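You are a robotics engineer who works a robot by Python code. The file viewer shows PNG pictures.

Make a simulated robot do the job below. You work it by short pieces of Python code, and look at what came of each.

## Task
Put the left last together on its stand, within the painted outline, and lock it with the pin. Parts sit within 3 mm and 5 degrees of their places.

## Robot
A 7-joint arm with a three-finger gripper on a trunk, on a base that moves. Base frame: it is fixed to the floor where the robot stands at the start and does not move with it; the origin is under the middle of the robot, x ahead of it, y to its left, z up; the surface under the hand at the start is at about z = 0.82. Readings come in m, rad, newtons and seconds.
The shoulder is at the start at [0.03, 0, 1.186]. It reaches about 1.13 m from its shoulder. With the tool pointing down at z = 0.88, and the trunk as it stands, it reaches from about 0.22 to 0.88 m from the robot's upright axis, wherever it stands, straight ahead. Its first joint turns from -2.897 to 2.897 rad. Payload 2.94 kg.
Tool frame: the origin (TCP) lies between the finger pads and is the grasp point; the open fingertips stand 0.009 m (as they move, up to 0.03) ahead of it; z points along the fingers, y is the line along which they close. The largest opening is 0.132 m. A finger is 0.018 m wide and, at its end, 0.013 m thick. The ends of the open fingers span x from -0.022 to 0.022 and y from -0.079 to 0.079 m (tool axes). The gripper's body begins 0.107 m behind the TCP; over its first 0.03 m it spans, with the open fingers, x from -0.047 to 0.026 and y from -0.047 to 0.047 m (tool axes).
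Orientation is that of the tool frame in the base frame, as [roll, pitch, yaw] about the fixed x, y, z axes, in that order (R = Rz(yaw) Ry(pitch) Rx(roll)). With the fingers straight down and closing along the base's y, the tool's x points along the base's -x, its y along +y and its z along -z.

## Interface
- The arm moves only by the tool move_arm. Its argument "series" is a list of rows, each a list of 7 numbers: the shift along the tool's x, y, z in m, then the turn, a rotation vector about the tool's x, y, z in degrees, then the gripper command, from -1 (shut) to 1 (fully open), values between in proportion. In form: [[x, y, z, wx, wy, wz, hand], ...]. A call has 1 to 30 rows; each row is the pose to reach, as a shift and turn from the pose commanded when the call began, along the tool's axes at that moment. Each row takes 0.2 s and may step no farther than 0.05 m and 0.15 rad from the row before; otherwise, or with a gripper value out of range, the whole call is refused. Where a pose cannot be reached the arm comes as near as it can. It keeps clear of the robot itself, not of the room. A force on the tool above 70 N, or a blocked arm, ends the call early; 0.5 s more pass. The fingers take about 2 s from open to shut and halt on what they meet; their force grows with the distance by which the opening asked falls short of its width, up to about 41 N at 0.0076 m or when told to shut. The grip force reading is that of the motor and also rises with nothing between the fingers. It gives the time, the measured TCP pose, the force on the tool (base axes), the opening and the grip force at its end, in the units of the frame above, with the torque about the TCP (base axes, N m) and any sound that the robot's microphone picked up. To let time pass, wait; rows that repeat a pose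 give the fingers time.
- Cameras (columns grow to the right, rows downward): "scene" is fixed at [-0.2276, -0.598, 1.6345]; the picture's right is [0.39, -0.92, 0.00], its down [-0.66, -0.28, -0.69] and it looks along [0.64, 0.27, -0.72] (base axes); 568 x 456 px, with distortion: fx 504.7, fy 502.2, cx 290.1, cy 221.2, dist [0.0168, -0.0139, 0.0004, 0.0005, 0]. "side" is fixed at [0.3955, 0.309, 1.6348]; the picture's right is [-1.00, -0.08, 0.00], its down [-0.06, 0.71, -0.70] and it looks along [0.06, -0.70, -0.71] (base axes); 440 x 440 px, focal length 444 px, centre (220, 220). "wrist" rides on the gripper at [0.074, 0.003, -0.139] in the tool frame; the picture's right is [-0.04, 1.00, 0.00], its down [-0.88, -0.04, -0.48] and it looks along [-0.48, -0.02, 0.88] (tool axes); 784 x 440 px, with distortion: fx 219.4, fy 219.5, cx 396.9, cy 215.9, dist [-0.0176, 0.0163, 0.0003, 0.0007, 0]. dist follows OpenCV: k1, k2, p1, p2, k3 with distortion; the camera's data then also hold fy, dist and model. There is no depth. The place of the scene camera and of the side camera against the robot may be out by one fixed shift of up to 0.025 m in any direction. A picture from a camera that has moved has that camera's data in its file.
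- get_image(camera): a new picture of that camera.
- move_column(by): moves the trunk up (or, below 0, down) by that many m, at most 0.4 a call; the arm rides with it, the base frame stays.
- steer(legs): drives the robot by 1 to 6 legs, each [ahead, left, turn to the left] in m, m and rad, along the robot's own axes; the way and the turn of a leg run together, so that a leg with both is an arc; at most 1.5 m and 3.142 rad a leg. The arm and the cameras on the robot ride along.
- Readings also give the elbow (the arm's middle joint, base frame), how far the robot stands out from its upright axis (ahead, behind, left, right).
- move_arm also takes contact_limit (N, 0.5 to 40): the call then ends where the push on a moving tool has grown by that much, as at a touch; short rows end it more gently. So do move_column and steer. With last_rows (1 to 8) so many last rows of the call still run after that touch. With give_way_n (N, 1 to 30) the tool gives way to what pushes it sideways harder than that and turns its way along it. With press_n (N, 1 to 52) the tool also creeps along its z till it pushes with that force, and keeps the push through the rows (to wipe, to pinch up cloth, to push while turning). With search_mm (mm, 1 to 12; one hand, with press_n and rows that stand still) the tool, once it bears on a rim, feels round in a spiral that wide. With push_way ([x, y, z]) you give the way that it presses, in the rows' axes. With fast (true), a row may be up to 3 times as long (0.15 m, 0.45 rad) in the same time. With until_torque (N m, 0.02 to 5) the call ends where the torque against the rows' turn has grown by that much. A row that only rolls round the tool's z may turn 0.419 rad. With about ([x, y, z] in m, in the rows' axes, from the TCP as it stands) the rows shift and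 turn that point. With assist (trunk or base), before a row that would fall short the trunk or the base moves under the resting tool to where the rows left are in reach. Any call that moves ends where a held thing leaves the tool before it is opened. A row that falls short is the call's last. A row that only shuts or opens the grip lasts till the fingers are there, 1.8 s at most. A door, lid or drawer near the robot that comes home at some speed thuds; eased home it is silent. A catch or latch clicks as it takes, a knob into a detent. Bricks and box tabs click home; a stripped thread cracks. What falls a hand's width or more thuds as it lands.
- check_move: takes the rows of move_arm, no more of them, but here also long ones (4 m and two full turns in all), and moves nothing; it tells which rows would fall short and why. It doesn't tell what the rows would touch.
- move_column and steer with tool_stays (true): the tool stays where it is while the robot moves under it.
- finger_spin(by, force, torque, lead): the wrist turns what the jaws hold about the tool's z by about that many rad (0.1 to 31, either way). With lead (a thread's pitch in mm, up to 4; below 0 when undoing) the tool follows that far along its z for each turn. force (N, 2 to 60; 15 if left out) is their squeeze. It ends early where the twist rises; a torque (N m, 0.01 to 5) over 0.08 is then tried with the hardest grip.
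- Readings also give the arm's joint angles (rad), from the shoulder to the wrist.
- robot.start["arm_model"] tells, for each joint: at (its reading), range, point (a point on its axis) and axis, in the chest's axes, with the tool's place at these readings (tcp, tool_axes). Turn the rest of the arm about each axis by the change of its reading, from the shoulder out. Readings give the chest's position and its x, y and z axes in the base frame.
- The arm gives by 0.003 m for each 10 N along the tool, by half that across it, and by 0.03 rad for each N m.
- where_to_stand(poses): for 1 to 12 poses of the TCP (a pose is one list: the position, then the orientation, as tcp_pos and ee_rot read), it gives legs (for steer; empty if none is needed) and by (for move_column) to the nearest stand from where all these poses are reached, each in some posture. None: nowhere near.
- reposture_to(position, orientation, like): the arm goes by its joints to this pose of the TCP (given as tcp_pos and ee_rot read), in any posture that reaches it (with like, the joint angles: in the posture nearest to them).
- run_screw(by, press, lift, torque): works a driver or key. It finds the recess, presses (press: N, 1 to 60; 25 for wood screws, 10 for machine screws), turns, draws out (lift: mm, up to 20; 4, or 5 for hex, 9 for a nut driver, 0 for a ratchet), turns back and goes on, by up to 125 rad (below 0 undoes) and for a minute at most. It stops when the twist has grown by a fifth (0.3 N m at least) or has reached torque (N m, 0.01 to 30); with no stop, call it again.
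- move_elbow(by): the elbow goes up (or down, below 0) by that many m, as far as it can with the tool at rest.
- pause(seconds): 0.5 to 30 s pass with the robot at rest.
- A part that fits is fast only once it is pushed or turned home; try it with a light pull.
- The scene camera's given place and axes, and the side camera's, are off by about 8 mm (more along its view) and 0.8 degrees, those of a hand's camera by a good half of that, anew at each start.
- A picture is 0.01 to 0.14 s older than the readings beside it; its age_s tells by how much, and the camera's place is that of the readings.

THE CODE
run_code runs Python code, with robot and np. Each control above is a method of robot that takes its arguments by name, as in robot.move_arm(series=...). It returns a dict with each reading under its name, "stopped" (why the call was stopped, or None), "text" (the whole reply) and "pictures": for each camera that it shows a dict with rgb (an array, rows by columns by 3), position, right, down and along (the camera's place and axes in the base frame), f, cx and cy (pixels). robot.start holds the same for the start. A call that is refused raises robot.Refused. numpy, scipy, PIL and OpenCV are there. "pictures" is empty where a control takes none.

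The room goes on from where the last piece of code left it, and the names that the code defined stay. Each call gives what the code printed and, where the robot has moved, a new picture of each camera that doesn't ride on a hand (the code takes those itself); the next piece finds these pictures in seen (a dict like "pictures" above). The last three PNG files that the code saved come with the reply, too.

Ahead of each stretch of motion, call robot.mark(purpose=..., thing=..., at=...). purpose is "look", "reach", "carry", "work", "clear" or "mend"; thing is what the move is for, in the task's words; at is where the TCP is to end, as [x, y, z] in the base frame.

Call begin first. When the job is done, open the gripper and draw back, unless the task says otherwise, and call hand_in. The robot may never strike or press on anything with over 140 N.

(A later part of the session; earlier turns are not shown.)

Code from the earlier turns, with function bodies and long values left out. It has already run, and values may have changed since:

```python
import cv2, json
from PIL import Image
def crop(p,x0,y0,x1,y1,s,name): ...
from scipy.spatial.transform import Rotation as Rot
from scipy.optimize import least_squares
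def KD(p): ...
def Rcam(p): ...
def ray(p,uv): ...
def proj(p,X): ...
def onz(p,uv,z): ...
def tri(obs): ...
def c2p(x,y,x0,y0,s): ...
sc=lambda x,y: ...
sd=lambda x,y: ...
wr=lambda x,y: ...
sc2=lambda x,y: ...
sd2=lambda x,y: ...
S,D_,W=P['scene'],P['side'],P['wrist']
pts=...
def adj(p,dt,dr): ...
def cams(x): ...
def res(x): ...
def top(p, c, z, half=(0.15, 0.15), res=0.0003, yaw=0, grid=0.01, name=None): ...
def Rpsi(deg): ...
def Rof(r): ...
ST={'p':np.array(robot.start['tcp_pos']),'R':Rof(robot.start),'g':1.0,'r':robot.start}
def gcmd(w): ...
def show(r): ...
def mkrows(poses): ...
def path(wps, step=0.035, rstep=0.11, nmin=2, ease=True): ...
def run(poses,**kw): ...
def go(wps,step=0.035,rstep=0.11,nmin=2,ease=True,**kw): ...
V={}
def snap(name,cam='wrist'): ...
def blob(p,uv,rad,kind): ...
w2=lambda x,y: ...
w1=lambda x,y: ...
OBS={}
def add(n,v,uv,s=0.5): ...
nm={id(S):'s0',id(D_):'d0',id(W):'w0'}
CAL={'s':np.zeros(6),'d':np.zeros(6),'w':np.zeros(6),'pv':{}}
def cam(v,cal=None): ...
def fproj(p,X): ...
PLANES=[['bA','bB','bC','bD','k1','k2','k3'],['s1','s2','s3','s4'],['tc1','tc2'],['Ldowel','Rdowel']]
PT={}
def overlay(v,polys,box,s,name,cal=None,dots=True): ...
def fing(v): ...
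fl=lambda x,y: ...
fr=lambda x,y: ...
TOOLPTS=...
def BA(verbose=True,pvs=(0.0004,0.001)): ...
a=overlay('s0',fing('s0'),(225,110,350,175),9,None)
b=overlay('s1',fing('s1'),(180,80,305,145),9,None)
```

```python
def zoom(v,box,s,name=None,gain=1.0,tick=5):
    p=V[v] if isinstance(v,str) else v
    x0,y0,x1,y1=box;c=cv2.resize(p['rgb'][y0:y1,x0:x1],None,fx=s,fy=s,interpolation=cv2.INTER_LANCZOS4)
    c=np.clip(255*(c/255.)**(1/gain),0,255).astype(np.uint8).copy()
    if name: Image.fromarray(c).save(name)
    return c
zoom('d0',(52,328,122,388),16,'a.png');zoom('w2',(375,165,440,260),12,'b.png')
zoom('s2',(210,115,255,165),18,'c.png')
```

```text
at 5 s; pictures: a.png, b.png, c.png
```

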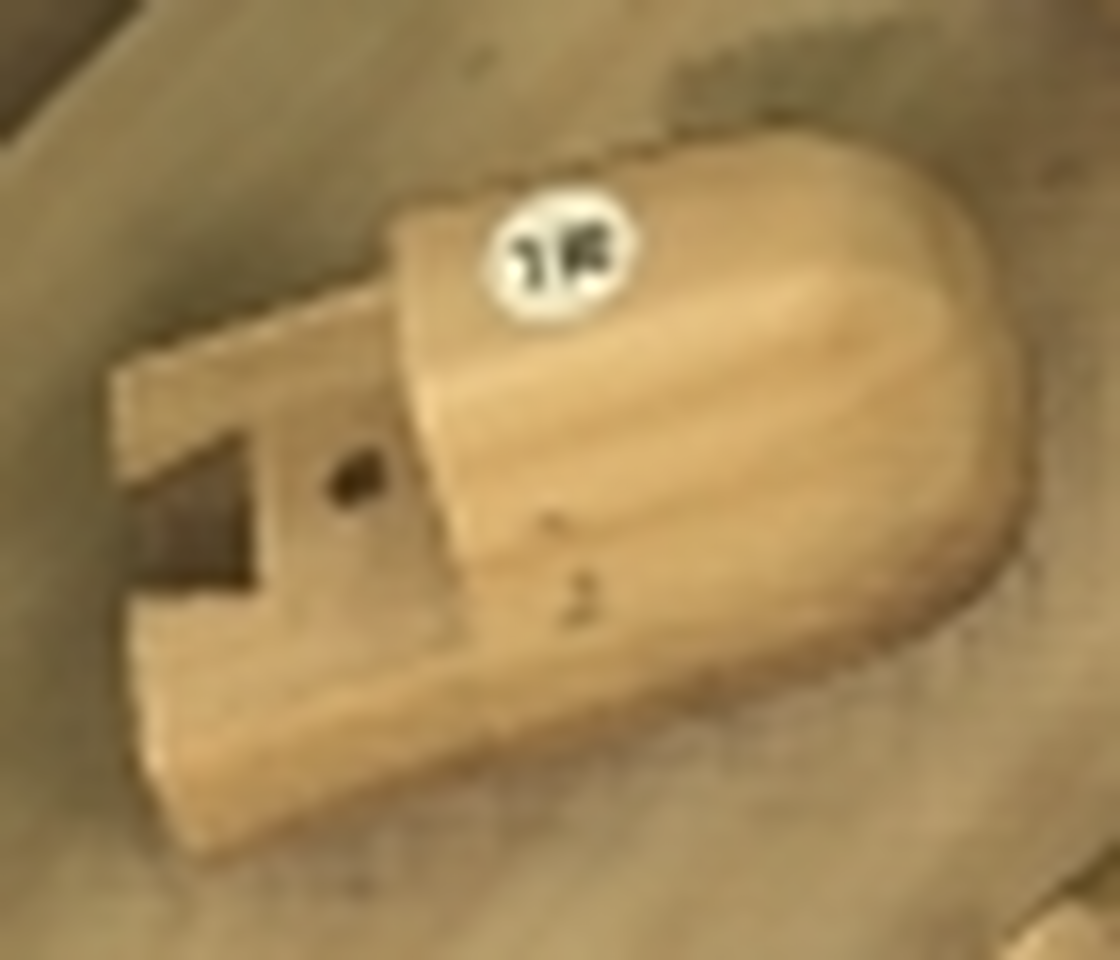

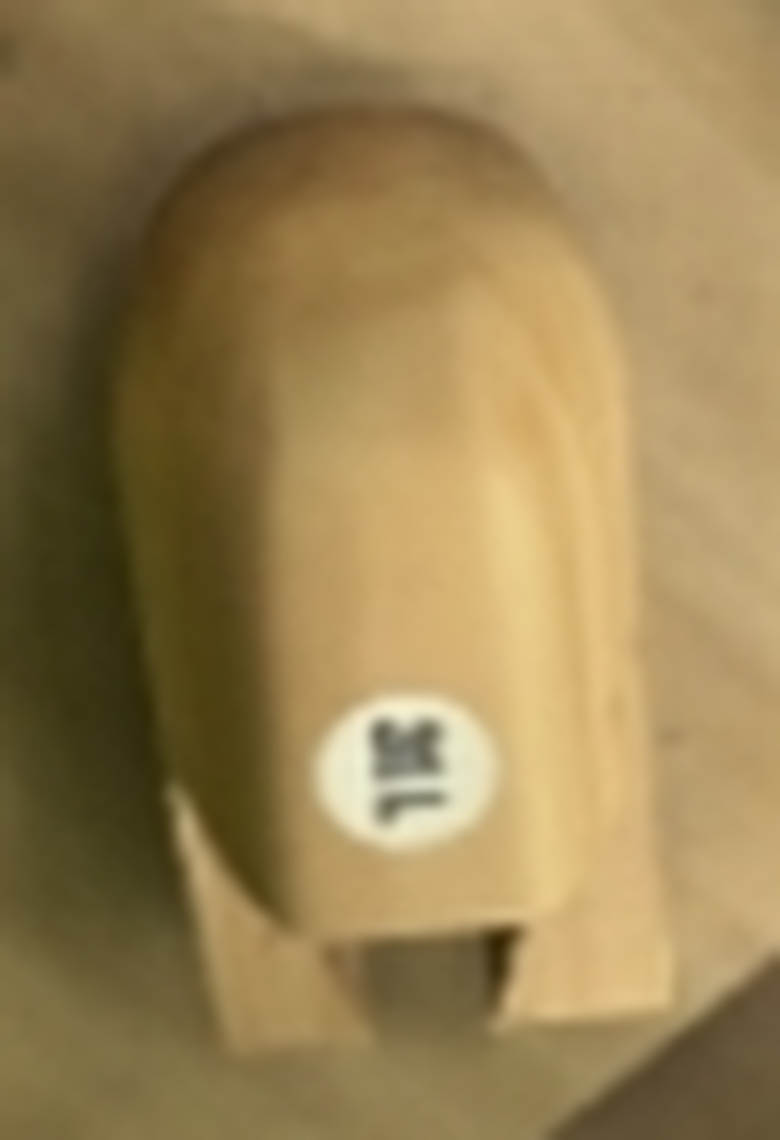

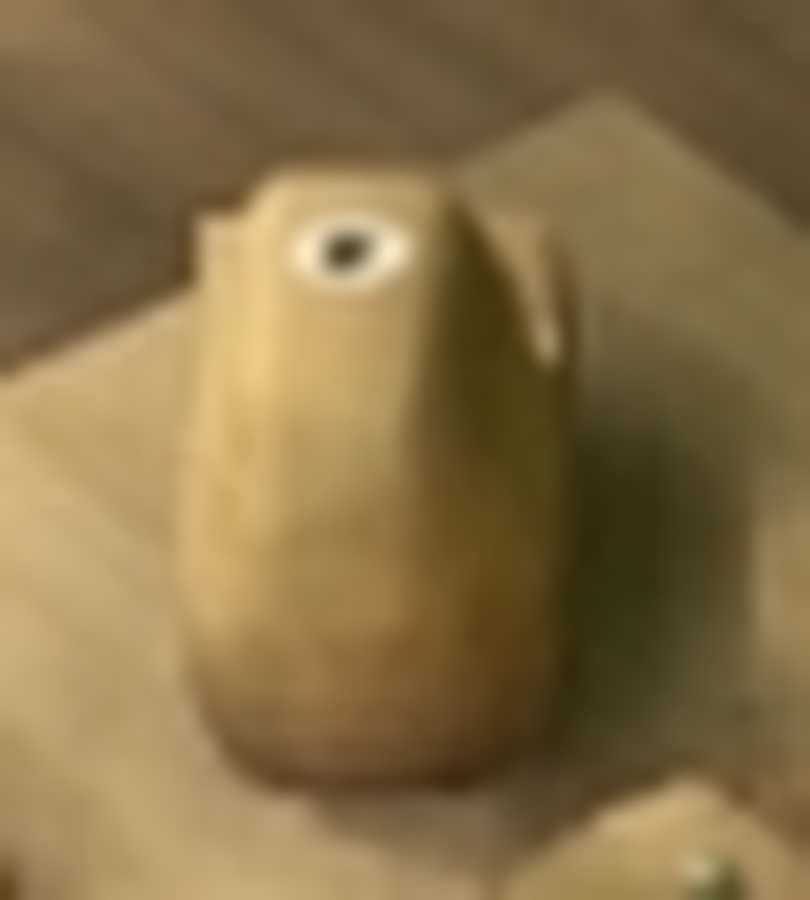

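```python
za=lambda x,y:c2p(x,y,52,328,16);zb=lambda x,y:c2p(x,y,375,165,12);zc=lambda x,y:c2p(x,y,210,115,18)
def T(*o): 
    X,e=tri([(cam(v),uv) for v,uv in o]);print(X,[x.tolist() for x in e]);return X
hR=T(('d0',za(105,372)),('w2',zb(226,1056)),('s2',zc(553,212)))
hL=T(('d0',za(148,772)),('w2',zb(674,1006)),('s2',zc(195,215)))
mR=T(('d0',za(118,488)),('w2',zb(380,1040)))
mL=T(('d0',za(126,598)),('w2',zb(492,1028)))
zl=(hR[2]+hL[2])/2
sR=onz(cam('d0'),za(250,425),zl);sL=onz(cam('d0'),za(260,592),zl);hh=onz(cam('d0'),za(357,478),zl)
hF=(hR+hL)/2;e=(hL-hR);psiH=np.degrees(np.arctan2(e[1],e[0]))-90;print(hF,psiH,np.linalg.norm(e))
def loc(X,o,psi,z0=0.8287):
    d=np.array(X)-np.r_[o[:2],z0];return Rot.from_euler('z',-psi,degrees=True).apply(d)*1000
for n,X in dict(hR=hR,hL=hL,mR=mR,mL=mL,sR=sR,sL=sL,hole=hh,label=PT['Hlabel']).items(): print(n,loc(X,hF,psiH))
ims=[top(cam(v),hF[:2]-0.05*np.array([np.cos(np.radians(psiH)),np.sin(np.radians(psiH))]),0.8287+0.012,half=(.08,.045),res=.0002,yaw=np.radians(psiH)) for v in('w2','w1','d0')]
Image.fromarray(np.hstack(ims)).save('a.png')
ims=[top(cam(v),(0.301,-0.650),0.8324,half=(.135,.06),res=.00025,yaw=np.radians(-110)) for v in('w0','s2','d2')]
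Image.fromarray(np.hstack(ims)).save('b.png')
```

```text
[ 0.7345 -0.0641  0.8606] [[-0.0, -0.0], [0.2, -0.1], [0.1, -0.0]]
[ 0.7132 -0.0176  0.8607] [[-0.2, -0.2], [0.7, -0.1], [0.2, 0.1]]
[ 0.7268 -0.049   0.8625] [[0.2, 0.1], [-0.1, 0.2]]
[ 0.7223 -0.037   0.8609] [[0.0, 0.0], [-0.0, 0.0]]
[ 0.7239 -0.0409  0.8607] 24.5993717486368 0.05117695333144967
hR [ -0.     -25.5884  31.9098]
hL [ 0.     25.5884 32.0412]
mR [-0.7637 -8.6095 33.7599]
mL [ 0.1428  4.2058 32.2161]
sR [-15.2497 -13.0979  31.9755]
sL [-14.2072   8.2859  31.9755]
hole [-26.1723  -2.3124  31.9755]
label [-56.3035  -1.403   66.4083]
at 5 s; pictures: a.png, b.png
```

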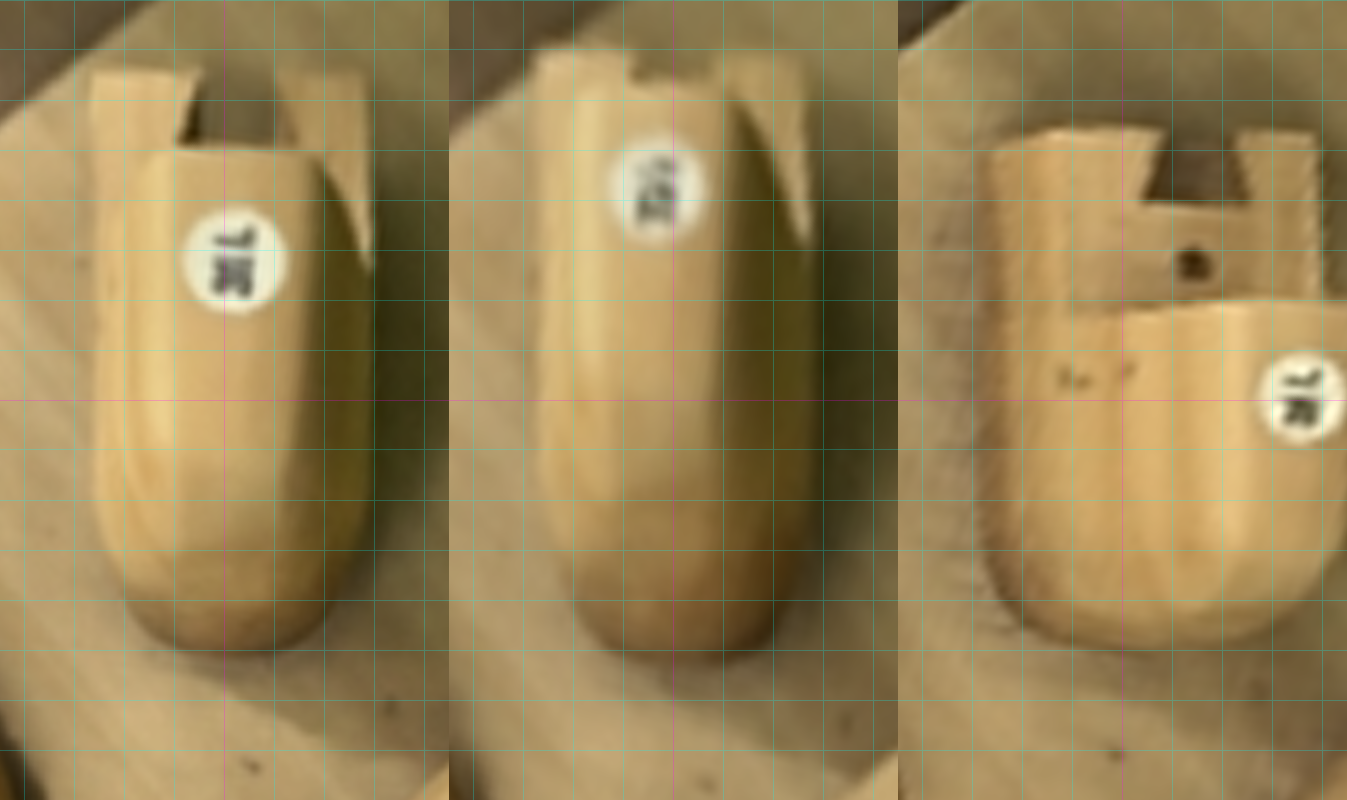

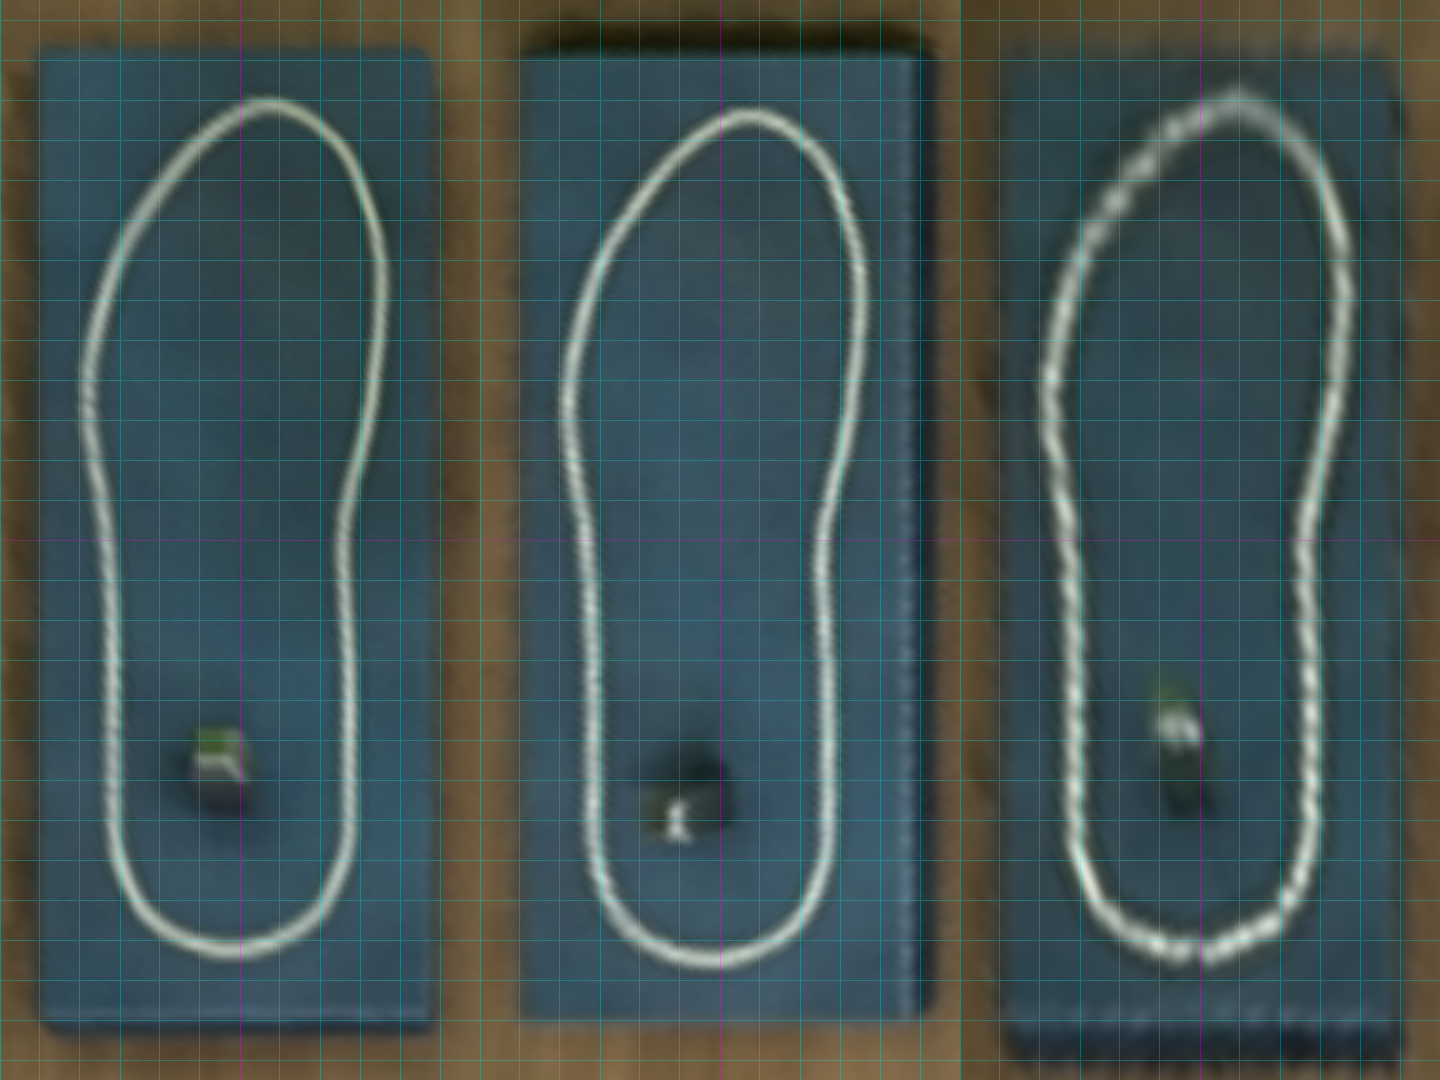

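```python
def u(psi): a=np.radians(psi);return np.array([np.cos(a),np.sin(a),0.])
def lft(psi): return u(psi+90)
Z=np.array([0,0,1.])
psiH=24.4
gH=hF-0.050*u(psiH)-0.0015*lft(psiH);gH[2]=0.865;print(gH)
ST['p']=ST['p']+np.array([-0.0015,0.0004,0.001])
robot.mark(purpose='reach',thing='heel part of the last',at=gH.tolist())
r=go([(gH+Z*0.065,Rpsi(psiH),gcmd(0.095)),(gH+Z*0.035,Rpsi(psiH),gcmd(0.085)),(gH,Rpsi(psiH),gcmd(0.085))],step=0.022)
p=snap('w3');crop(p,0,0,784,440,2,'a.png');zoom('w3',(310,100,490,300),6,'b.png')
```

```text
[ 0.679  -0.0629  0.865 ]
t 7.3 tcp [ 0.6797 -0.0602  0.8646] psi 24.56 zaxis [ 0.0024 -0.0029 -1.    ] F [-1.0, -0.5, -0.2] T [0.01, -0.01, 0.0] w 0.0856 gf 0.1 stopped None
at 7 s; pictures: scene, side, a.png, b.png
```

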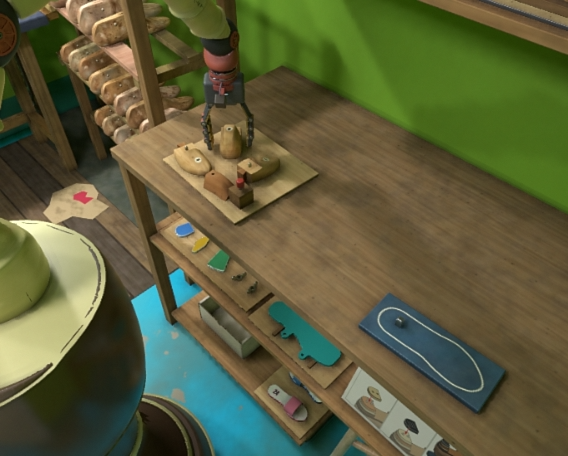

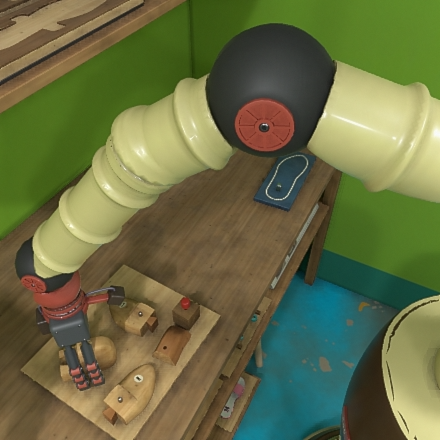

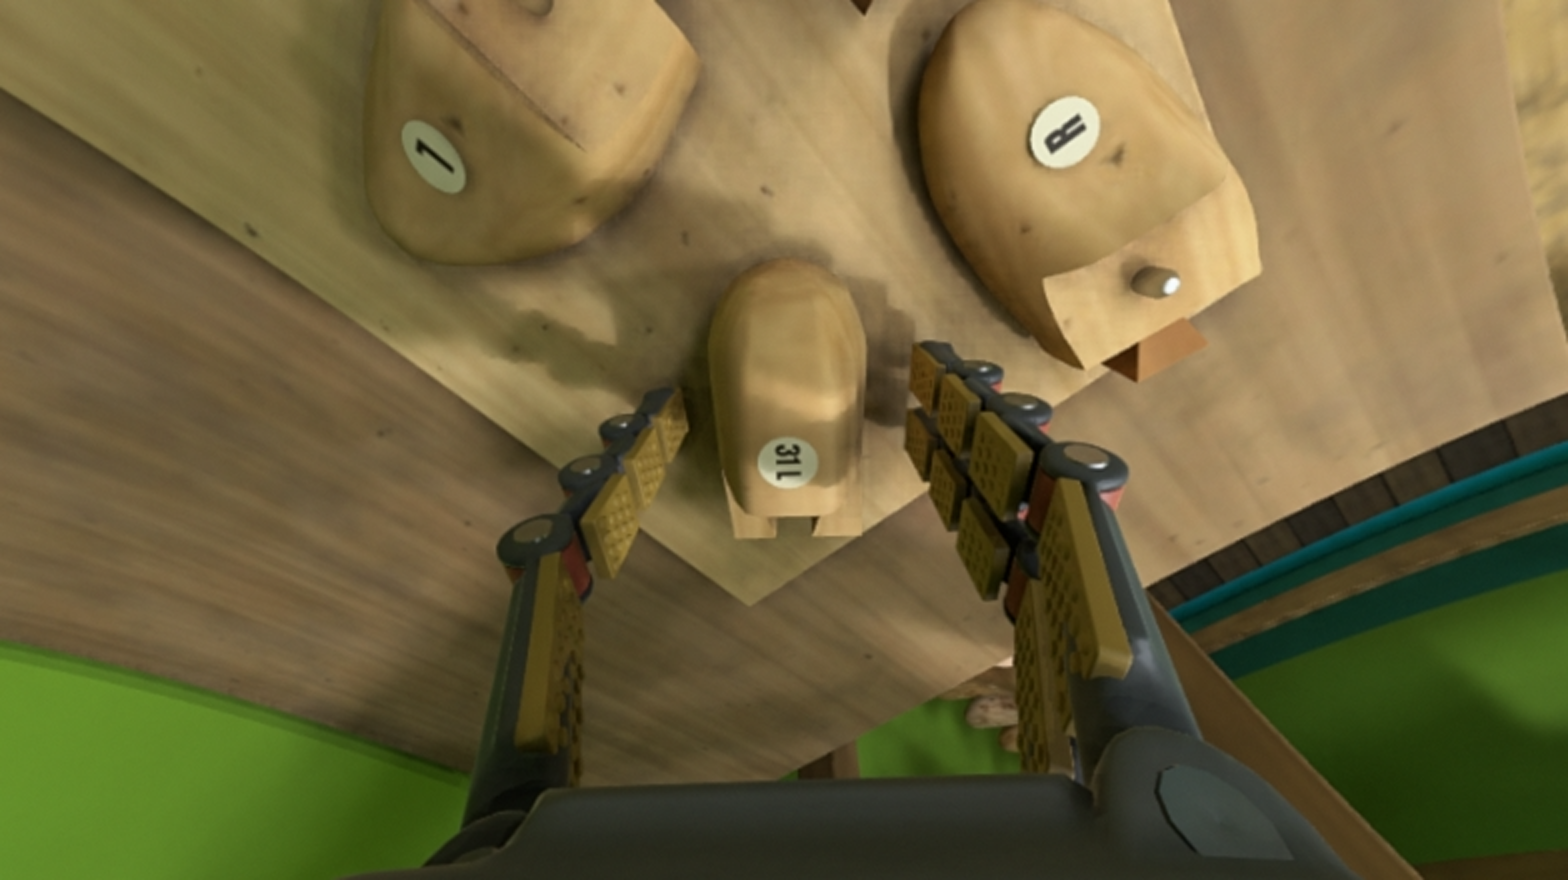

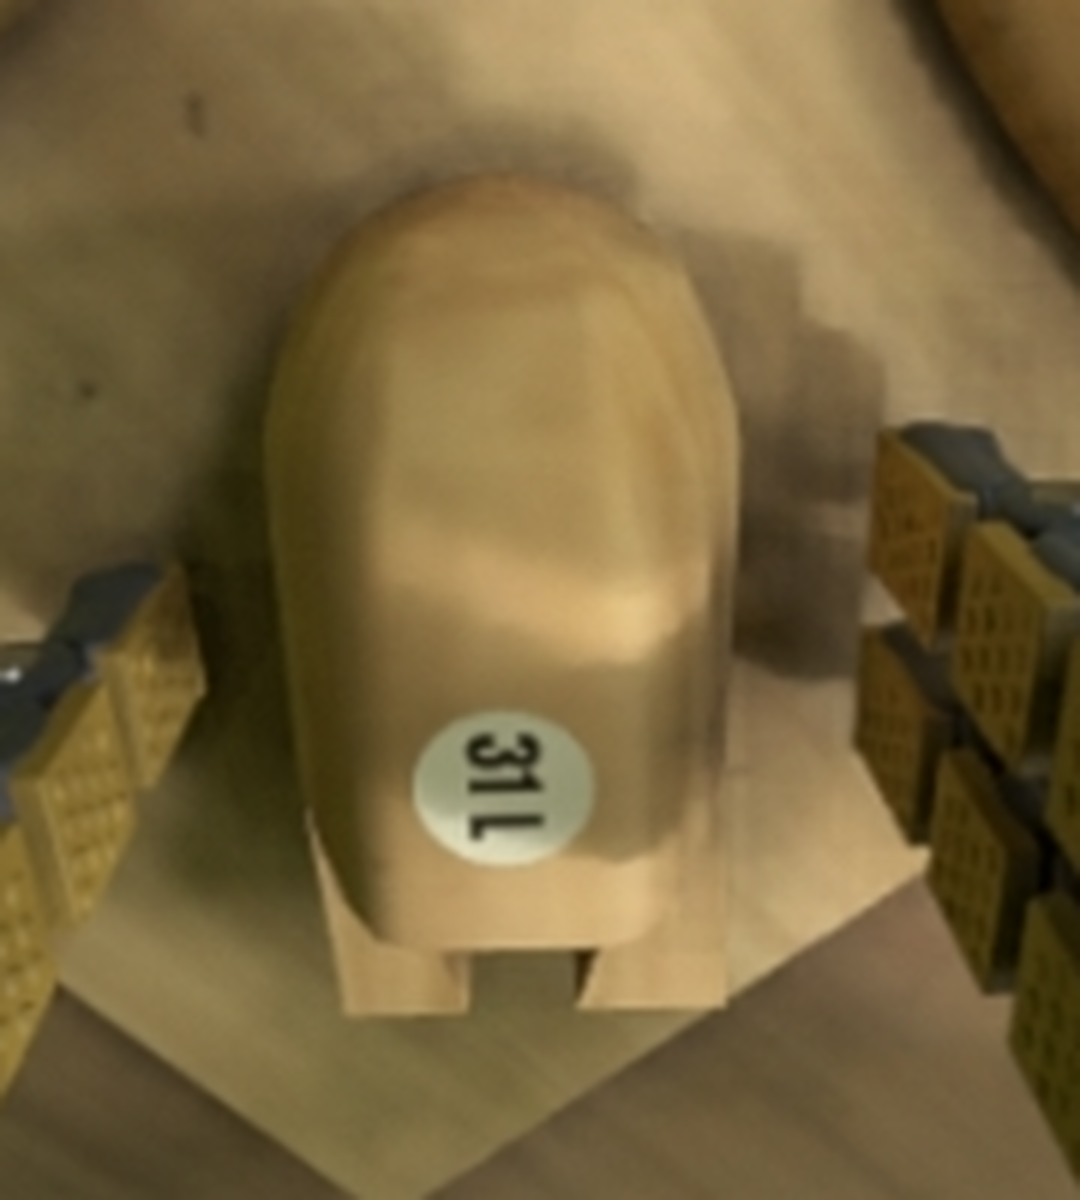

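```python
z3=lambda x,y:c2p(x,y,310,100,6)
for n,uv,rad in [('Llabel',wr(434,157),22),('Rlabel',wr(1065,132),22),('Hlabel',z3(503,789),18)]:
    b=blob(V['w3'],uv,rad,'white');print(b-uv);add(n,'w3',b,0.3)
add('k1','w3',wr(767,191),.4);add('k2','w3',z3(195,115),.4);add('bD','w3',wr(750,605),.6)
add('k4','w3',wr(252,231),.4);add('k4','w2',wr(526,356),.4);PLANES[0].append('k4')
add('hR','w3',z3(343,1017),.4);add('hL','w3',z3(728,1008),.4);add('mR','w3',z3(468,1014),.4);add('mL','w3',z3(577,1010),.4)
for n,os_ in dict(hR=[('d0',za(105,372)),('w2',zb(226,1056)),('s2',zc(553,212))],hL=[('d0',za(148,772)),('w2',zb(674,1006)),('s2',zc(195,215))],mR=[('d0',za(118,488)),('w2',zb(380,1040))],mL=[('d0',za(126,598)),('w2',zb(492,1028))]).items():
    for v,uv in os_: add(n,v,uv,.6)
PLANES.append(['hR','hL','mR','mL'])
BA()
def tool(X,v): p=V[v];return (np.array(X)-p['tcp'])@p['Rt']*1000
for n in ['hR','hL','mR','mL','Hlabel']: print(n,tool(PT[n],'w3'))
p=V['w3'];top(cam('w3'),p['tcp'],0.8287+0.022,half=(.07,.06),res=.00015,yaw=np.radians(24.56),name='a.png');
```

```text
[-0.5397 -0.233 ]
[ 0.098  -0.1431]
[-2.044   5.7739]
cost 68.25589694746458 n 132
wrist [-0.0053 -0.0023  0.0111 -0.011   0.0011  0.0021] [0.0005 0.0004 0.0013 0.0019 0.002  0.0018] [-0.0002  0.0002]
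s [ 0.0056  0.0039  0.0066 -0.0068  0.0036 -0.0064] d [ 0.0063  0.0043 -0.009   0.0041  0.0072  0.0108]
tips [[0.2, -0.1], [-0.0, -0.5], [0.2, -0.3], [-0.3, 0.7], [0.1, 0.1], [-0.2, 0.2]]
w0 [-0.0003 -0.     -0.0002  0.0004  0.0009 -0.0001]
w1 [ 0.0003 -0.      0.0002  0.0004 -0.0002 -0.0007]
w2 [ 0.0003  0.0004  0.      0.0005 -0.0005  0.0003]
w3 [-0.0002 -0.0004  0.     -0.0009 -0.0003  0.0009]
bA [ 0.4435 -0.1908  0.8275] {'s0': (-0.1, -0.1), 'd0': (-0.3, 0.5), 'w0': (-0.1, 0.1), 'w1': (-0.2, -0.3)}
bB [ 0.6748 -0.3025  0.8275] {'s0': (-0.7, -0.0), 'd0': (0.4, 0.2), 'w0': (-0.4, 0.2), 'w1': (-0.0, 0.0), 'w2': (-0.2, 0.2)}
Ldowel [ 0.6    -0.1546  0.8667] {'s0': (0.0, 0.3), 'd0': (-0.1, -0.1), 'w0': (0.4, -0.0), 'w1': (-0.0, 0.0), 'w2': (-0.1, 0.0)}
Llabel [ 0.6425 -0.1775  0.8568] {'s0': (0.0, 0.0), 'd0': (0.2, -0.0), 'w0': (0.0, -0.4), 'w2': (0.3, -0.1), 'w1': (0.2, -0.2), 'w3': (-0.3, 0.4)}
Rdowel [0.597  0.0165 0.8667] {'s0': (-0.0, 0.1), 'd0': (-0.0, 0.0)}
Rlabel [ 0.5759 -0.0268  0.8573] {'s0': (0.1, 0.1), 'd0': (0.1, -0.1), 'w2': (-0.1, -0.1), 'w1': (0.0, 0.0), 'w3': (0.1, 0.1)}
Hlabel [ 0.675  -0.065   0.8949] {'s0': (0.2, -0.5), 'd0': (-0.3, -0.2), 'w2': (-0.2, 0.8), 'w1': (-0.4, 0.6), 'w3': (0.7, -3.5)}
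Bhole [ 0.5391 -0.0881  0.8621] {'s0': (-0.0, 0.1), 'd0': (-0.0, 0.1), 'w2': (-0.1, -0.1), 'w1': (0.1, 0.1)}
s1 [ 0.2976 -0.5203  0.831 ] {'s0': (-0.5, -0.8), 'd0': (-0.3, 0.0), 'w0': (-0.8, -0.3)}
s2 [ 0.3886 -0.5534  0.8311] {'s0': (-1.0, 0.2), 'd0': (0.2, -0.2), 'w0': (-0.6, 0.6)}
s3 [ 0.306  -0.7826  0.8312] {'s0': (0.3, 0.8), 'd0': (-0.1, -0.3), 'w0': (0.7, -0.0)}
s4 [ 0.2155 -0.7487  0.8311] {'s0': (0.6, -0.4), 'd0': (-0.3, 0.0), 'w0': (0.4, -0.7)}
bD [ 0.8069 -0.0349  0.8275] {'w1': (-0.2, -0.4), 'w2': (0.3, -0.4), 'd0': (0.1, 0.1), 'w0': (-0.7, 0.4), 'w3': (0.0, 0.6)}
bC [0.5749 0.0783 0.8275] {'w2': (-0.1, 0.1), 's0': (-0.3, 0.3)}
k1 [ 0.6173 -0.0952  0.8275] {'w1': (0.2, -0.2), 'w2': (0.4, 0.0), 'd0': (-0.0, 0.2), 'w3': (-0.6, 0.0)}
k2 [ 0.641  -0.1165  0.8274] {'w1': (0.0, 0.1), 'w2': (0.2, 0.2), 'w3': (-0.2, -0.2)}
k3 [ 0.6906 -0.1576  0.8275] {'w1': (-0.1, 0.0), 'w2': (0.1, 0.0)}
tc1 [0.5666 0.2347 0.8193] {'w0': (0.2, -0.0), 'w1': (0.2, 0.4), 'w2': (-0.3, -0.3)}
tc2 [ 1.1394 -0.0071  0.8193] {'w0': (-0.1, 0.0), 'w1': (0.1, -0.5), 'w2': (-0.0, 0.4)}
k4 [ 0.694  -0.251   0.8275] {'w3': (0.1, -0.0), 'w2': (-0.1, 0.0)}
hR [ 0.7355 -0.0635  0.8596] {'w3': (0.0, 0.2), 'd0': (0.2, -0.1), 'w2': (0.1, -0.4), 's2': (0.1, 0.0)}
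hL [ 0.715  -0.0169  0.8596] {'w3': (0.1, -0.1), 'd0': (-0.4, -0.3), 'w2': (0.2, 0.1), 's2': (0.4, 0.0)}
mR [ 0.7288 -0.0483  0.8596] {'w3': (0.1, 0.1), 'd0': (0.1, 0.5), 'w2': (-0.6, -0.3)}
mL [ 0.7229 -0.0354  0.8596] {'w3': (-0.2, 0.1), 'd0': (0.3, 0.5), 'w2': (0.5, -0.4)}
hR [-49.3692 -26.1912   5.174 ]
hL [-50.1209  24.7342   4.9555]
mR [-49.5403  -9.5774   5.0501]
mL [-49.6326   4.6119   5.0118]
Hlabel [  6.1931  -2.5308 -30.2671]
at 7 s; pictures: a.png
```

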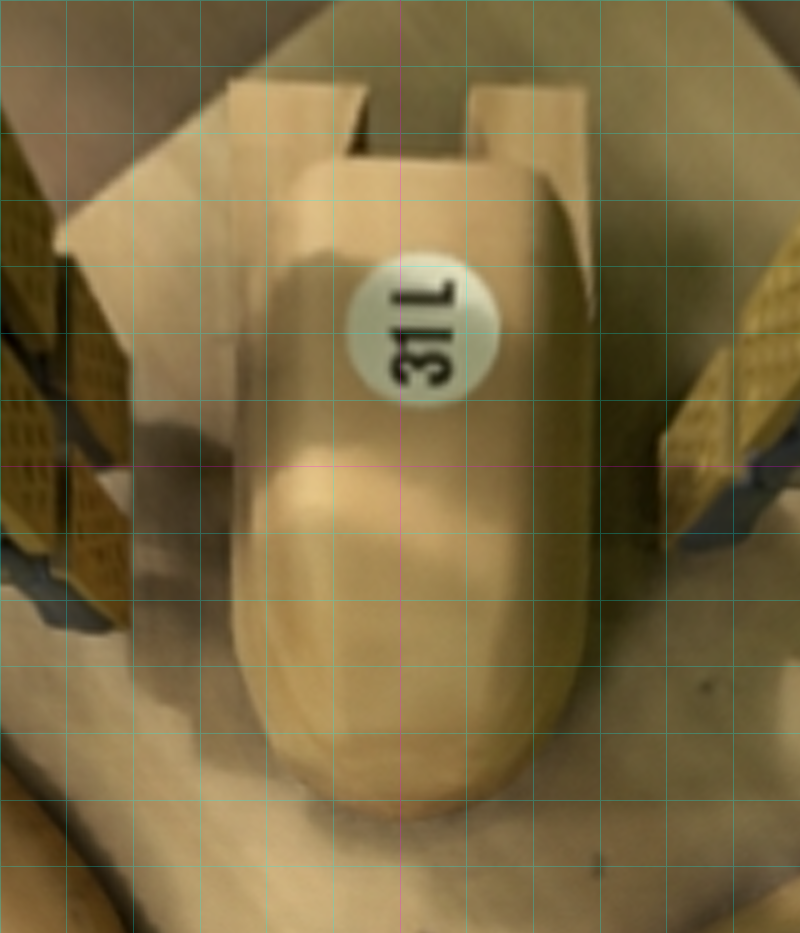

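```python
add('Hlabel','w3',z3(503,789),0.4);BA(False)
ST['p']=np.array(ST['r']['tcp_pos']);ST['R']=Rof(ST['r'])
g1=ST['p']-0.0017*lft(24.5)
r=run([(g1,Rpsi(24.0),gcmd(0.07)),(g1,Rpsi(24.0),gcmd(0.04)),(g1,Rpsi(24.0),-1)])
print(r['text'])
p=snap('w4');zoom('w4',(310,100,490,300),6,'b.png')
top(cam('w4'),p['tcp'],0.8287+0.022,half=(.07,.06),res=.00015,yaw=np.radians(24.0),name='a.png');
```

```text
cost 33.55814234772612 n 132
wrist [-0.0055 -0.0025  0.011  -0.0124  0.0028  0.0023] [0.0005 0.0004 0.0013 0.0019 0.002  0.0018] [-0.0002  0.0002]
s [ 0.0036  0.0045  0.0061 -0.0073  0.0025 -0.0068] d [ 0.0041  0.0059 -0.0114  0.002   0.0043  0.0102]
tips [[0.2, -0.0], [-0.0, -0.4], [0.2, -0.3], [-0.3, 0.6], [0.1, 0.1], [-0.2, 0.2]]
w0 [-0.0003 -0.0001 -0.0002  0.0002  0.0008 -0.0002]
w1 [ 0.0002 -0.      0.0001  0.0002 -0.0003 -0.0005]
w2 [ 0.0002  0.0005 -0.      0.0003 -0.0006  0.0004]
w3 [-0.0001 -0.0004  0.0001 -0.0003  0.0001  0.0005]
t 8.9 tcp [ 0.6802 -0.0628  0.8653] psi 23.81 zaxis [-0.0037  0.0034 -1.    ] F [-0.7, 1.4, 1.1] T [-0.02, 0.05, 0.02] w 0.0527 gf 41.2 stopped None
time_s: 8.9
tcp_pos: [0.6802, -0.0628, 0.8653]
ee_rot: [3.137, -0.002, -2.726]
contact_force: [-0.7, 1.4, 1.1]
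mean force: [0.5, 0.42, 0.87]
ft_torque: [-0.02, 0.05, 0.02]
width: 0.0527
grip_force: 41.2
joint angles: [0.099, 0.642, 0.452, 1.356, 0.005, 0.688, -0.517]
elbow: [0.3819, -0.0324, 1.4321]
joints allow a turn about the tool's z of: [3.491, -2.443]
trunk travel left (down, up): [-0.25, 0.29]
robot x, y, heading: [-0.0028, -0.0007, 0.004]
stands out: [0.736, 0.27, 0.27, 0.27]
chest position: [0.0064, 0.0009, 1.1841]
chest axes: [[1.0, 0.0, -0.0058], [0.0, 1.0, -0.0004], [0.0058, 0.0004, 1.0]]
at 9 s; pictures: scene, side, b.png, a.png
```

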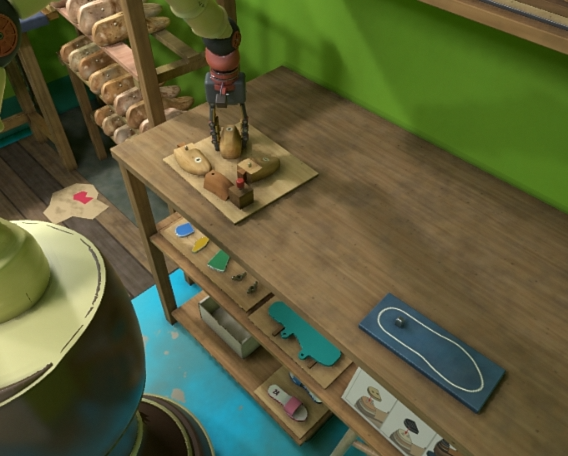

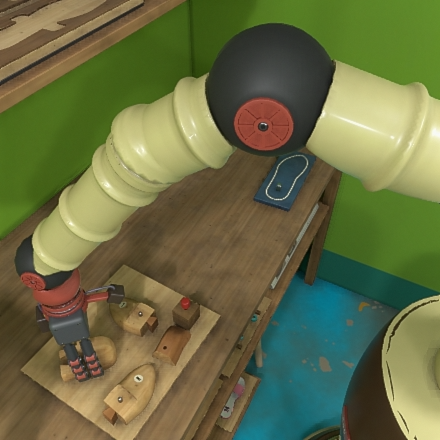

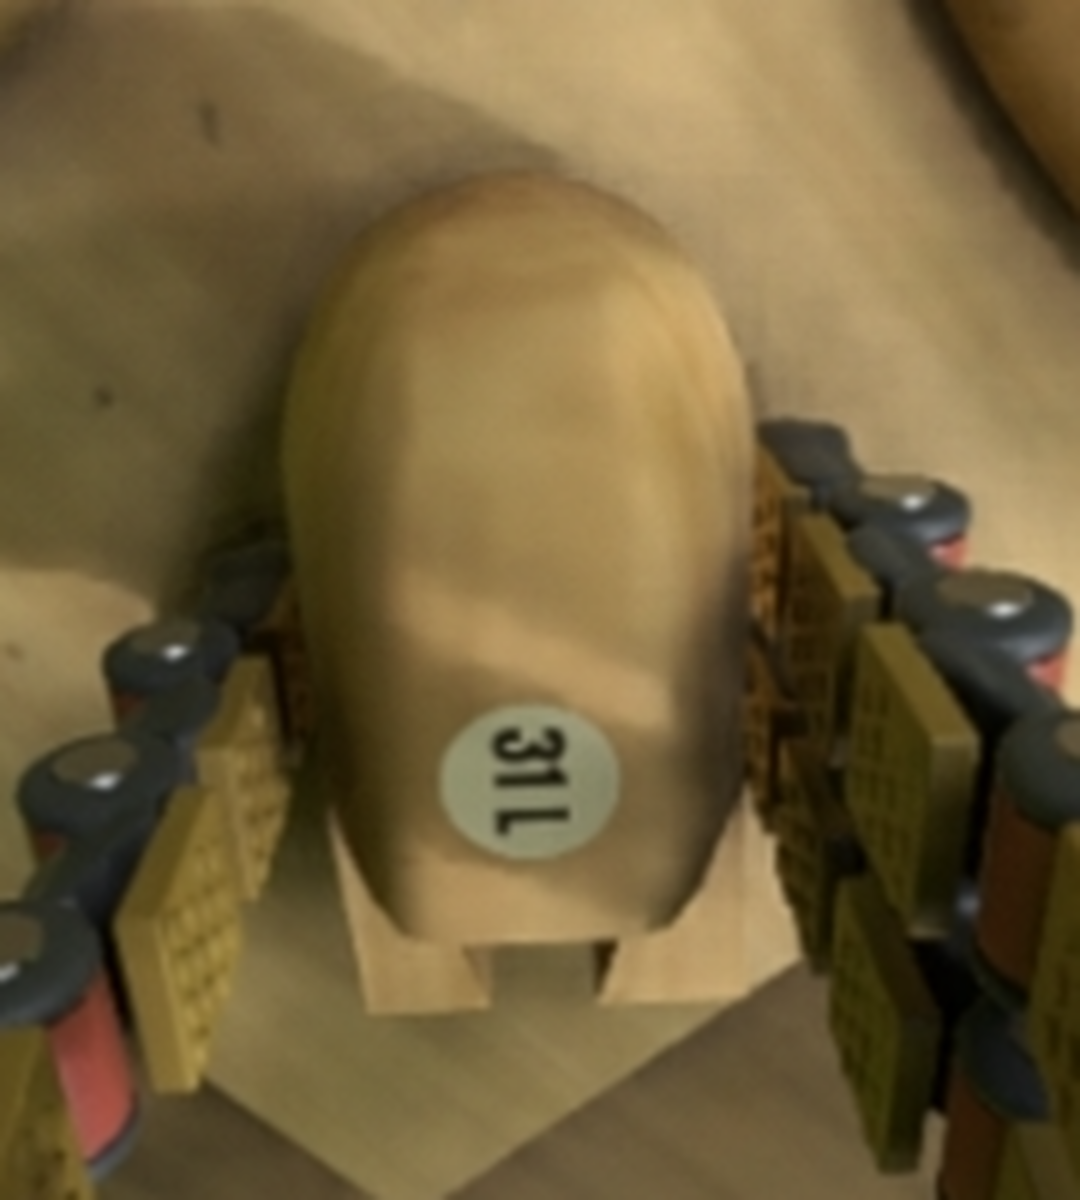

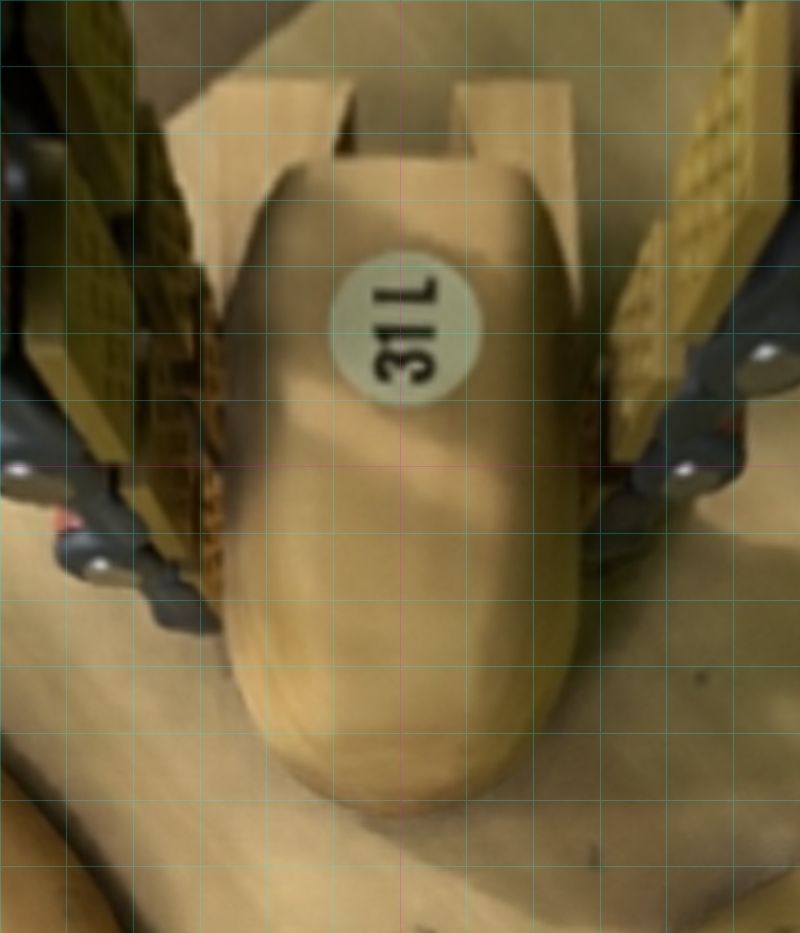

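```python
def ridge(v,c,psi,z=0.8322):
    im=top(cam(v),c,z,half=(.135,.06),res=.00025,yaw=np.radians(psi),grid=0).astype(float)
    return im
postb=onz(cam('w0'),wr(490,226),0.841);print(postb)
psiS=-110.0
tH=np.array([0.301,-0.650,0])+(-0.1035+0.003+0.051)*u(psiS)+0.0022*lft(psiS);tH[2]=0.8324+0.037;print(tH)
robot.mark(purpose='carry',thing='heel part of the last',at=tH.tolist())
p0=ST['p'].copy()
ps=path([(p0+Z*0.045,Rpsi(24),-1),(p0+Z*0.095+np.array([-.025,-.035,0]),Rpsi(15),-1),(tH+Z*0.075+np.array([.03,.045,0]),Rpsi(-103),-1),(tH+Z*0.03,Rpsi(psiS),-1)],step=0.036,rstep=0.125)
print(len(ps));print(robot.check_move(series=mkrows(ps))['text'])
```

```text
[ 0.3255 -0.5939  0.841 ]
[ 0.32   -0.6042  0.8694]
25
every row is in reach
at 9 s; pictures: scene, side
```

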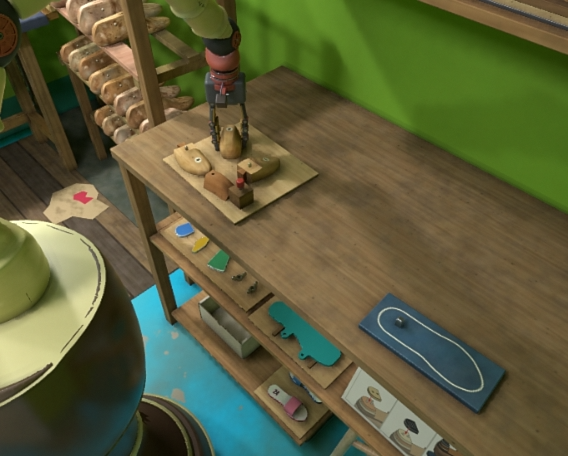

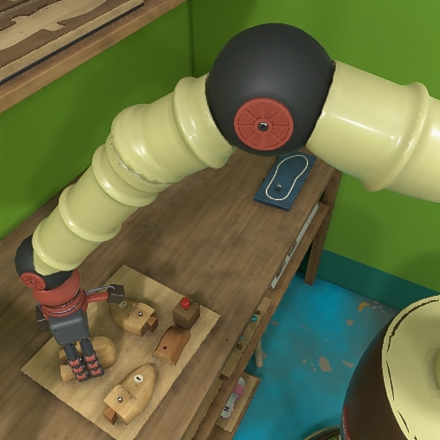

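```python
r=run(ps)
p=snap('w5');crop(p,0,0,784,440,2,'b.png')
def psi_of(p): R=p['Rt'];return np.degrees(np.arctan2(-R[1,0],-R[0,0]))
top(cam('w5'),p['tcp']+0.04*u(psi_of(p)),0.8322,half=(.125,.07),res=.00025,yaw=np.radians(psi_of(p)),name='a.png');
```

```text
t 14.9 tcp [ 0.3203 -0.6084  0.9023] psi -110.21 zaxis [ 0.0022  0.0013 -1.    ] F [0.0, 0.1, -1.9] T [0.02, 0.01, 0.01] w 0.0527 gf 40.9 stopped None
at 15 s; pictures: scene, side, b.png, a.png
```

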